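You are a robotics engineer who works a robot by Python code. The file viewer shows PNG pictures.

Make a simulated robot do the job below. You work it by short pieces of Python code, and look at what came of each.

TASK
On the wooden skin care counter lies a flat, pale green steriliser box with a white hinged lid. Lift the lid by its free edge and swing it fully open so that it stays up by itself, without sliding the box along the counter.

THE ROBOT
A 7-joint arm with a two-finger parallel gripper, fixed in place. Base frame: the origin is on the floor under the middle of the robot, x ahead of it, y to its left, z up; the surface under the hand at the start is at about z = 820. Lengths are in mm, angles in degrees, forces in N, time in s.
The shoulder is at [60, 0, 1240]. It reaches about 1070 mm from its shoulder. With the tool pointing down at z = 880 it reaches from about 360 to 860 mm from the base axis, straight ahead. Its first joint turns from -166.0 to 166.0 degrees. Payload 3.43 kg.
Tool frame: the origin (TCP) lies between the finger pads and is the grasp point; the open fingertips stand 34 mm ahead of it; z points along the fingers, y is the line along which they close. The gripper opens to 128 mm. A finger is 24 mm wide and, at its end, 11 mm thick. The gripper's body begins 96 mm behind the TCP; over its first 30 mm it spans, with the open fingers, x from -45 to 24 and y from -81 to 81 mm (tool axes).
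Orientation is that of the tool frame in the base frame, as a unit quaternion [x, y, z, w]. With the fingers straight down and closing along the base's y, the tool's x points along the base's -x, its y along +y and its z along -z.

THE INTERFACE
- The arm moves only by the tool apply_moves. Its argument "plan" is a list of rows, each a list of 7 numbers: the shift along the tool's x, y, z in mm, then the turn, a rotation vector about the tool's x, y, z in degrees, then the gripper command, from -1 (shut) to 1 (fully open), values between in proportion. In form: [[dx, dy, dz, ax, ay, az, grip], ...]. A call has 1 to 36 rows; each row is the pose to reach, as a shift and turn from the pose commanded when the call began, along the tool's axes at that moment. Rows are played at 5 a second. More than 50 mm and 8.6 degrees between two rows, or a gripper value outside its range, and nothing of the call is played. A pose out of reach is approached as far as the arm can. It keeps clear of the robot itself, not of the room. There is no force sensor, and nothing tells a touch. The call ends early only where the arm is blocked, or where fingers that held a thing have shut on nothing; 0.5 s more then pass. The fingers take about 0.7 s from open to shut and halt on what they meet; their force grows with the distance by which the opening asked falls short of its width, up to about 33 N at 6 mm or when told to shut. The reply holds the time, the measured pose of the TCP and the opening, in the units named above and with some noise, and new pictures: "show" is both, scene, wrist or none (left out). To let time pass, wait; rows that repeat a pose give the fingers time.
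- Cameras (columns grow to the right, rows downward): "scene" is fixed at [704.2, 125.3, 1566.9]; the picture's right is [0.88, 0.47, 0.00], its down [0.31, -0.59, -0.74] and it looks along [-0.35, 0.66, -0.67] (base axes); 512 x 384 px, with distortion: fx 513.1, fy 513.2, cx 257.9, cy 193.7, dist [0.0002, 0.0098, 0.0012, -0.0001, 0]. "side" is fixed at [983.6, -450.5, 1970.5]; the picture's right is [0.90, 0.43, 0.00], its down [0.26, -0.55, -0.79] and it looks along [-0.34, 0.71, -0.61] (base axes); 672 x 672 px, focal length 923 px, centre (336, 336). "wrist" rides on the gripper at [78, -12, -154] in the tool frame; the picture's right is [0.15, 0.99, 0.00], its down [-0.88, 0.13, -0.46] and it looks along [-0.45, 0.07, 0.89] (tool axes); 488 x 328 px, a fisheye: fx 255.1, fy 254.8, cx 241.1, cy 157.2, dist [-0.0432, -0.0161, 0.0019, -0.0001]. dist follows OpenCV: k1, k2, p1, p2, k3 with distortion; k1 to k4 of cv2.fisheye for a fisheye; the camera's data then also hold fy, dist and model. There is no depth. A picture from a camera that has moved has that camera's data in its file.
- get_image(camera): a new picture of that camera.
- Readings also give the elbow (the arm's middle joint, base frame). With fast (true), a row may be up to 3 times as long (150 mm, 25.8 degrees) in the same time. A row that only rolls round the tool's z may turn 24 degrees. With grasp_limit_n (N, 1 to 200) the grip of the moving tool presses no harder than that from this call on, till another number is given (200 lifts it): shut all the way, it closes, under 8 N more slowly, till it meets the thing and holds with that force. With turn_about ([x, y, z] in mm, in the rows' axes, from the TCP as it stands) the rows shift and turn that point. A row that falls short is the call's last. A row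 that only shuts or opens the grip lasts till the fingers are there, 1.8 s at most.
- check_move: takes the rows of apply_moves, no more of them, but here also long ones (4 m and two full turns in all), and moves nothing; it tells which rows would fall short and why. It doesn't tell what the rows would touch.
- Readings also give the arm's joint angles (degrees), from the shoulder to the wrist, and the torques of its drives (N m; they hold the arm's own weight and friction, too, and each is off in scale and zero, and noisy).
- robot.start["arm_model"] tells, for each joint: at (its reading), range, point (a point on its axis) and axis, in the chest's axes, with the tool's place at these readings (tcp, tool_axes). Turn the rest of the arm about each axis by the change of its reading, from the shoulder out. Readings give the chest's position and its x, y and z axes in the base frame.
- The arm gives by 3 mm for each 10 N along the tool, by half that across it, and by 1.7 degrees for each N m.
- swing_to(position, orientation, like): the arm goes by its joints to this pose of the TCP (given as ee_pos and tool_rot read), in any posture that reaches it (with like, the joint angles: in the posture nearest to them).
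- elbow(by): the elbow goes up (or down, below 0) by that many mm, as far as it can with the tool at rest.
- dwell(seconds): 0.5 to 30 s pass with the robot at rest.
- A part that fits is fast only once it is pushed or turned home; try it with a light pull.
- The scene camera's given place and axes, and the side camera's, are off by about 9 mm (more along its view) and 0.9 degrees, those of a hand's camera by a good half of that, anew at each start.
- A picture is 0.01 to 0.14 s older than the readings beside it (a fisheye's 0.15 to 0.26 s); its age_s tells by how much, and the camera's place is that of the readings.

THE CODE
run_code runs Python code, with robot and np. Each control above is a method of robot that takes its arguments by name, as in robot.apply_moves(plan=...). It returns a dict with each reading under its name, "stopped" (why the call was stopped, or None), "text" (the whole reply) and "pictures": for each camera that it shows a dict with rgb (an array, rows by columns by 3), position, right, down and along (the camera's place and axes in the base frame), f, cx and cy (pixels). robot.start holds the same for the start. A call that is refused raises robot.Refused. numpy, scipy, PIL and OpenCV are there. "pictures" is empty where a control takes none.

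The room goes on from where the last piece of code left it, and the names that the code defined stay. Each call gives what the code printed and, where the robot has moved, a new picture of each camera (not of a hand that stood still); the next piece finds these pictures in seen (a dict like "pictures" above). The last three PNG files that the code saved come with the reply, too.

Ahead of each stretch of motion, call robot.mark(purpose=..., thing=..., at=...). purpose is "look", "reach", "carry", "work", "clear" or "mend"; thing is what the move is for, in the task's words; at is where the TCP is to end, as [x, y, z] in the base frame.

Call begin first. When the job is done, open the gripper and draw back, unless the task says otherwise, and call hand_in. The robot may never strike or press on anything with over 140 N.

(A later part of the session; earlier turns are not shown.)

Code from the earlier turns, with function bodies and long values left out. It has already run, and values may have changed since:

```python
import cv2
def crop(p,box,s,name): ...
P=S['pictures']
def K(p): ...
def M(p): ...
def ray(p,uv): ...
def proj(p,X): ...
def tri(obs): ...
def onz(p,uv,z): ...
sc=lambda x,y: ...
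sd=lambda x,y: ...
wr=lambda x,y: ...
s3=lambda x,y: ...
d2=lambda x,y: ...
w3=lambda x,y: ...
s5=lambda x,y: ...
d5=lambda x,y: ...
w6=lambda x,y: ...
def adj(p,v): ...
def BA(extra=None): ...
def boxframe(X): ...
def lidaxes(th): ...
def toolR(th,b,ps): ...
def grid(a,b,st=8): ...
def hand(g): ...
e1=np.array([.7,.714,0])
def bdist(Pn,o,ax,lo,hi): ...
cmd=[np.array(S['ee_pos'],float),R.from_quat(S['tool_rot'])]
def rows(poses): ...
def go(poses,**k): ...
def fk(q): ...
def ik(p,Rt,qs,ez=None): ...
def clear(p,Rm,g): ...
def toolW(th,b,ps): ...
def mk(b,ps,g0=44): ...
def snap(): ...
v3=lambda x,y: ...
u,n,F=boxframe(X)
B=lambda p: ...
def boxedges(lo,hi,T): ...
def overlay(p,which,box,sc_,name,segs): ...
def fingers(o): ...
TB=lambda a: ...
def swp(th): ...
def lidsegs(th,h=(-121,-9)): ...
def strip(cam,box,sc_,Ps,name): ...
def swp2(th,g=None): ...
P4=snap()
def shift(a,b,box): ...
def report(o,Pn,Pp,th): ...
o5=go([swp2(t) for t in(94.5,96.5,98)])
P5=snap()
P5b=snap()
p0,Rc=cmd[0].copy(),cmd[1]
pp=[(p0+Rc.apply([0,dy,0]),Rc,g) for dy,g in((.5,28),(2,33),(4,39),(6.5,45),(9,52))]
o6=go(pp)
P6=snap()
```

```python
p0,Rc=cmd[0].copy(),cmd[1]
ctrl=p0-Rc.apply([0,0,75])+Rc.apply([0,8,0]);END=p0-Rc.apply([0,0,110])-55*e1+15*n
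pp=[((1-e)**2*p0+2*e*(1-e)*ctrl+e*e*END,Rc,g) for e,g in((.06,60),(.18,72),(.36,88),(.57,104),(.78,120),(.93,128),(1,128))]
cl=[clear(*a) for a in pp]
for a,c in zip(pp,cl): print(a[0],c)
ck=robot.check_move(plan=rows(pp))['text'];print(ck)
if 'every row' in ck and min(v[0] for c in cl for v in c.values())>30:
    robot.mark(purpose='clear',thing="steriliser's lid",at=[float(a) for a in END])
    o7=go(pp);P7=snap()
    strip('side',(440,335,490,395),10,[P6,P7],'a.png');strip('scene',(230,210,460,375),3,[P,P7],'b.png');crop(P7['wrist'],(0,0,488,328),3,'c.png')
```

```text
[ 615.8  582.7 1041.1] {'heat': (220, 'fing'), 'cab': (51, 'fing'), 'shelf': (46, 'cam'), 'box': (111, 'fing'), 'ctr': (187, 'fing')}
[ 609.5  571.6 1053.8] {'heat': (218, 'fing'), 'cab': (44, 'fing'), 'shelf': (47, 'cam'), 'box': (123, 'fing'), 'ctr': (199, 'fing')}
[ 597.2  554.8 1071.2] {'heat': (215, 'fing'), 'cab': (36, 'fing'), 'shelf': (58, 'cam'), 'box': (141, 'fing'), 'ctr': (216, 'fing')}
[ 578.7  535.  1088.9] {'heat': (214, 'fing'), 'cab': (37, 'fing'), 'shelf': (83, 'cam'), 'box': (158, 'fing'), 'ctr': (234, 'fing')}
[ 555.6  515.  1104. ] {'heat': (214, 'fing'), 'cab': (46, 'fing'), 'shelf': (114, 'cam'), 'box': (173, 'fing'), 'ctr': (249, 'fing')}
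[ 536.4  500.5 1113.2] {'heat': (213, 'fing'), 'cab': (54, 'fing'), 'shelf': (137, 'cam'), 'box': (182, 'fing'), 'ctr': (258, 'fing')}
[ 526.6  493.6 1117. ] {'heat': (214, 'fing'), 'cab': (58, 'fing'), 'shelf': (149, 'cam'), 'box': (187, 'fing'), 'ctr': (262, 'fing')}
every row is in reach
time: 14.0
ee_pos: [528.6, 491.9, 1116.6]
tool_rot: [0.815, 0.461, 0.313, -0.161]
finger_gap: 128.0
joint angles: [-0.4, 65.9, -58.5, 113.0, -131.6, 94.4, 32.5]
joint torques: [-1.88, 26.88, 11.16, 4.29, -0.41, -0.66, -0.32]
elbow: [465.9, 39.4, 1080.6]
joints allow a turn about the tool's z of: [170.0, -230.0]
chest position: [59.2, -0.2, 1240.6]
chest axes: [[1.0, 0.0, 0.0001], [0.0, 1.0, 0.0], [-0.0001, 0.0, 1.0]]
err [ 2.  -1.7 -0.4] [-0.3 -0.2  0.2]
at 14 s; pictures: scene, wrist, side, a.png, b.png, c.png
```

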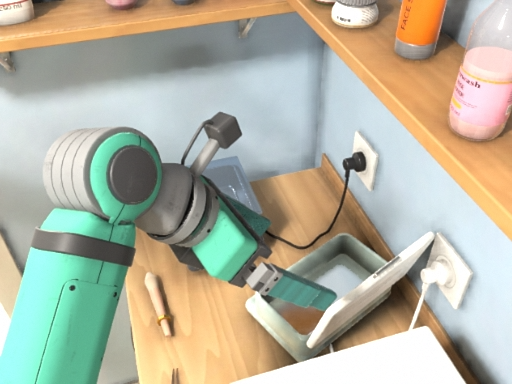

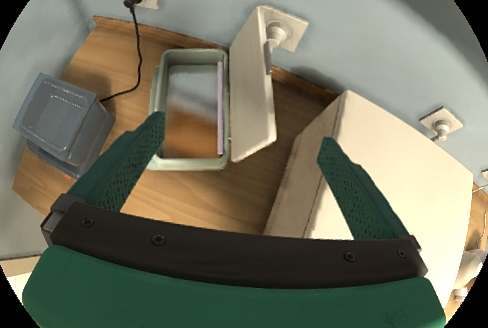

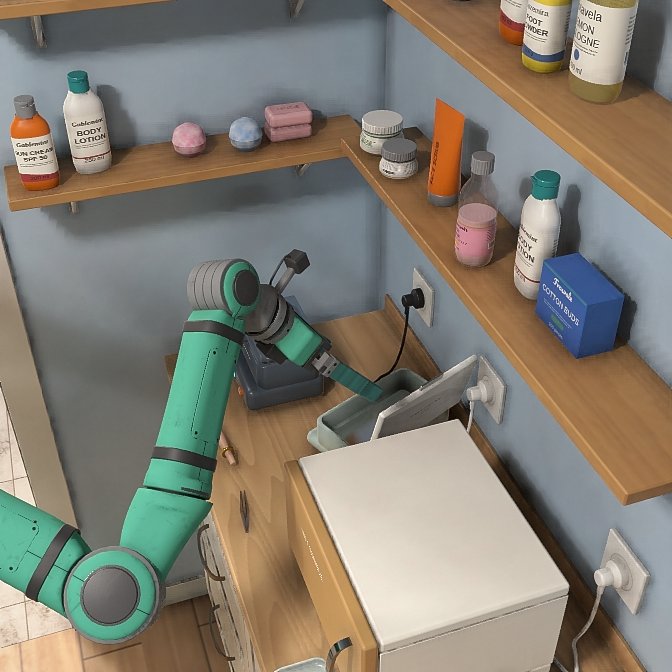

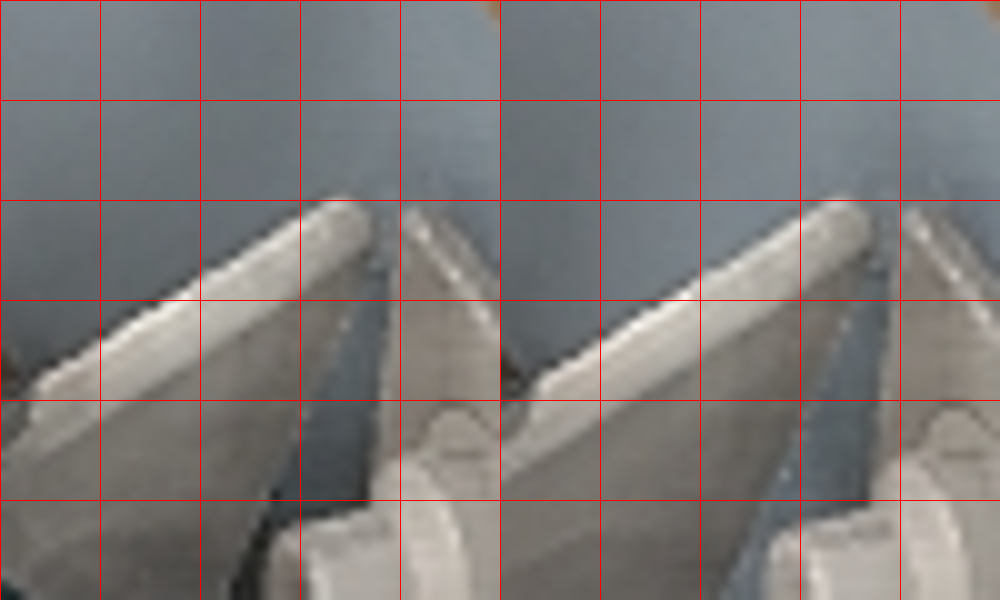

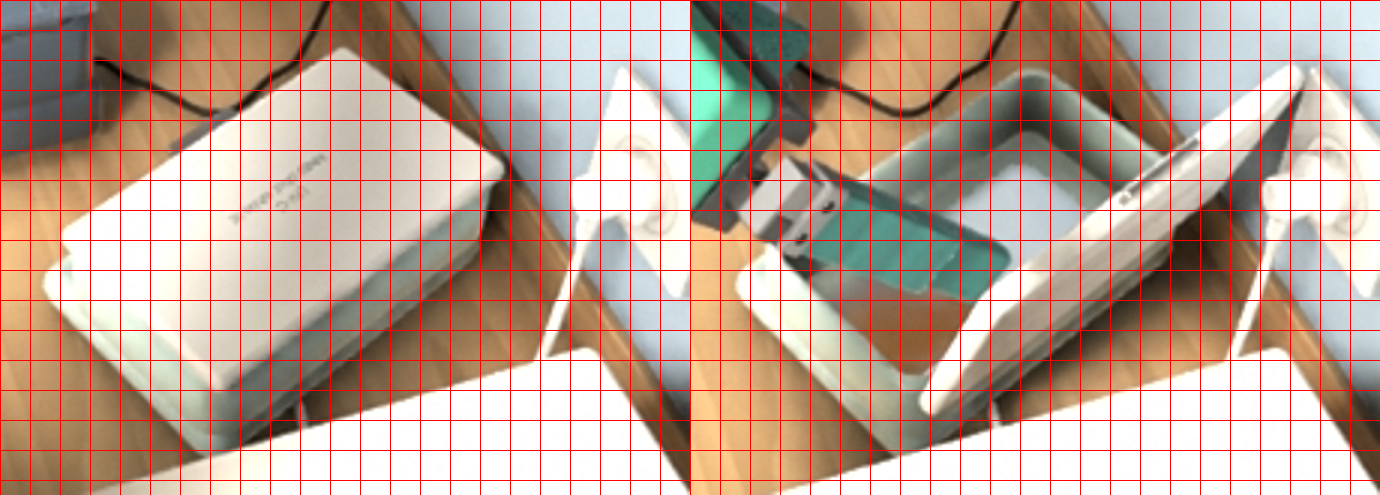

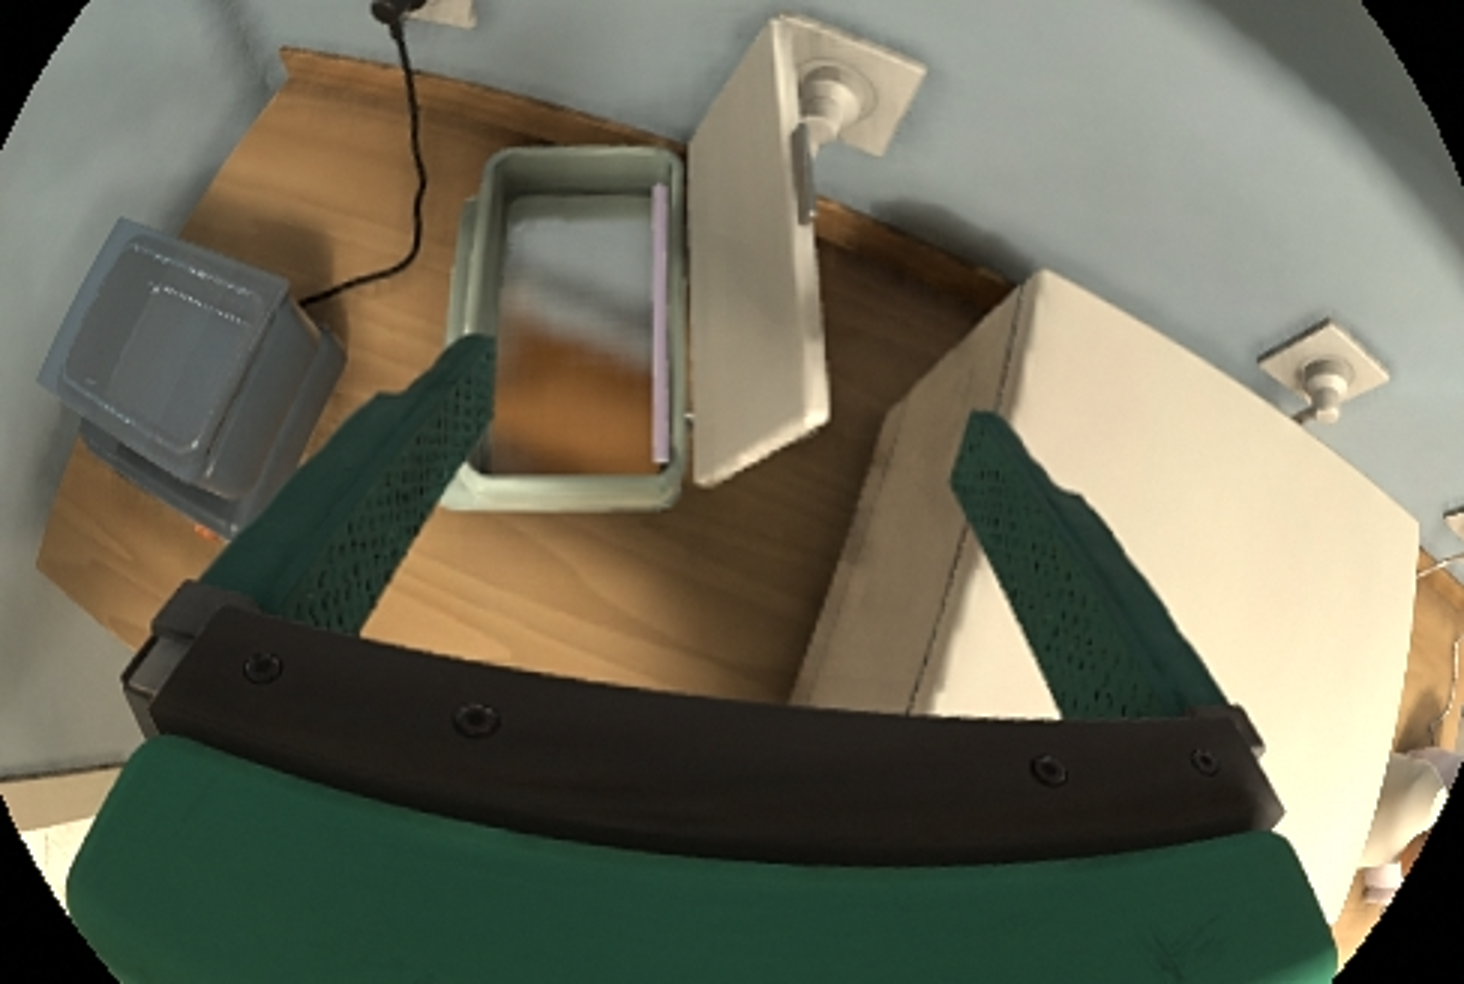

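Request:
hand_in()

```text
Handed in.
```

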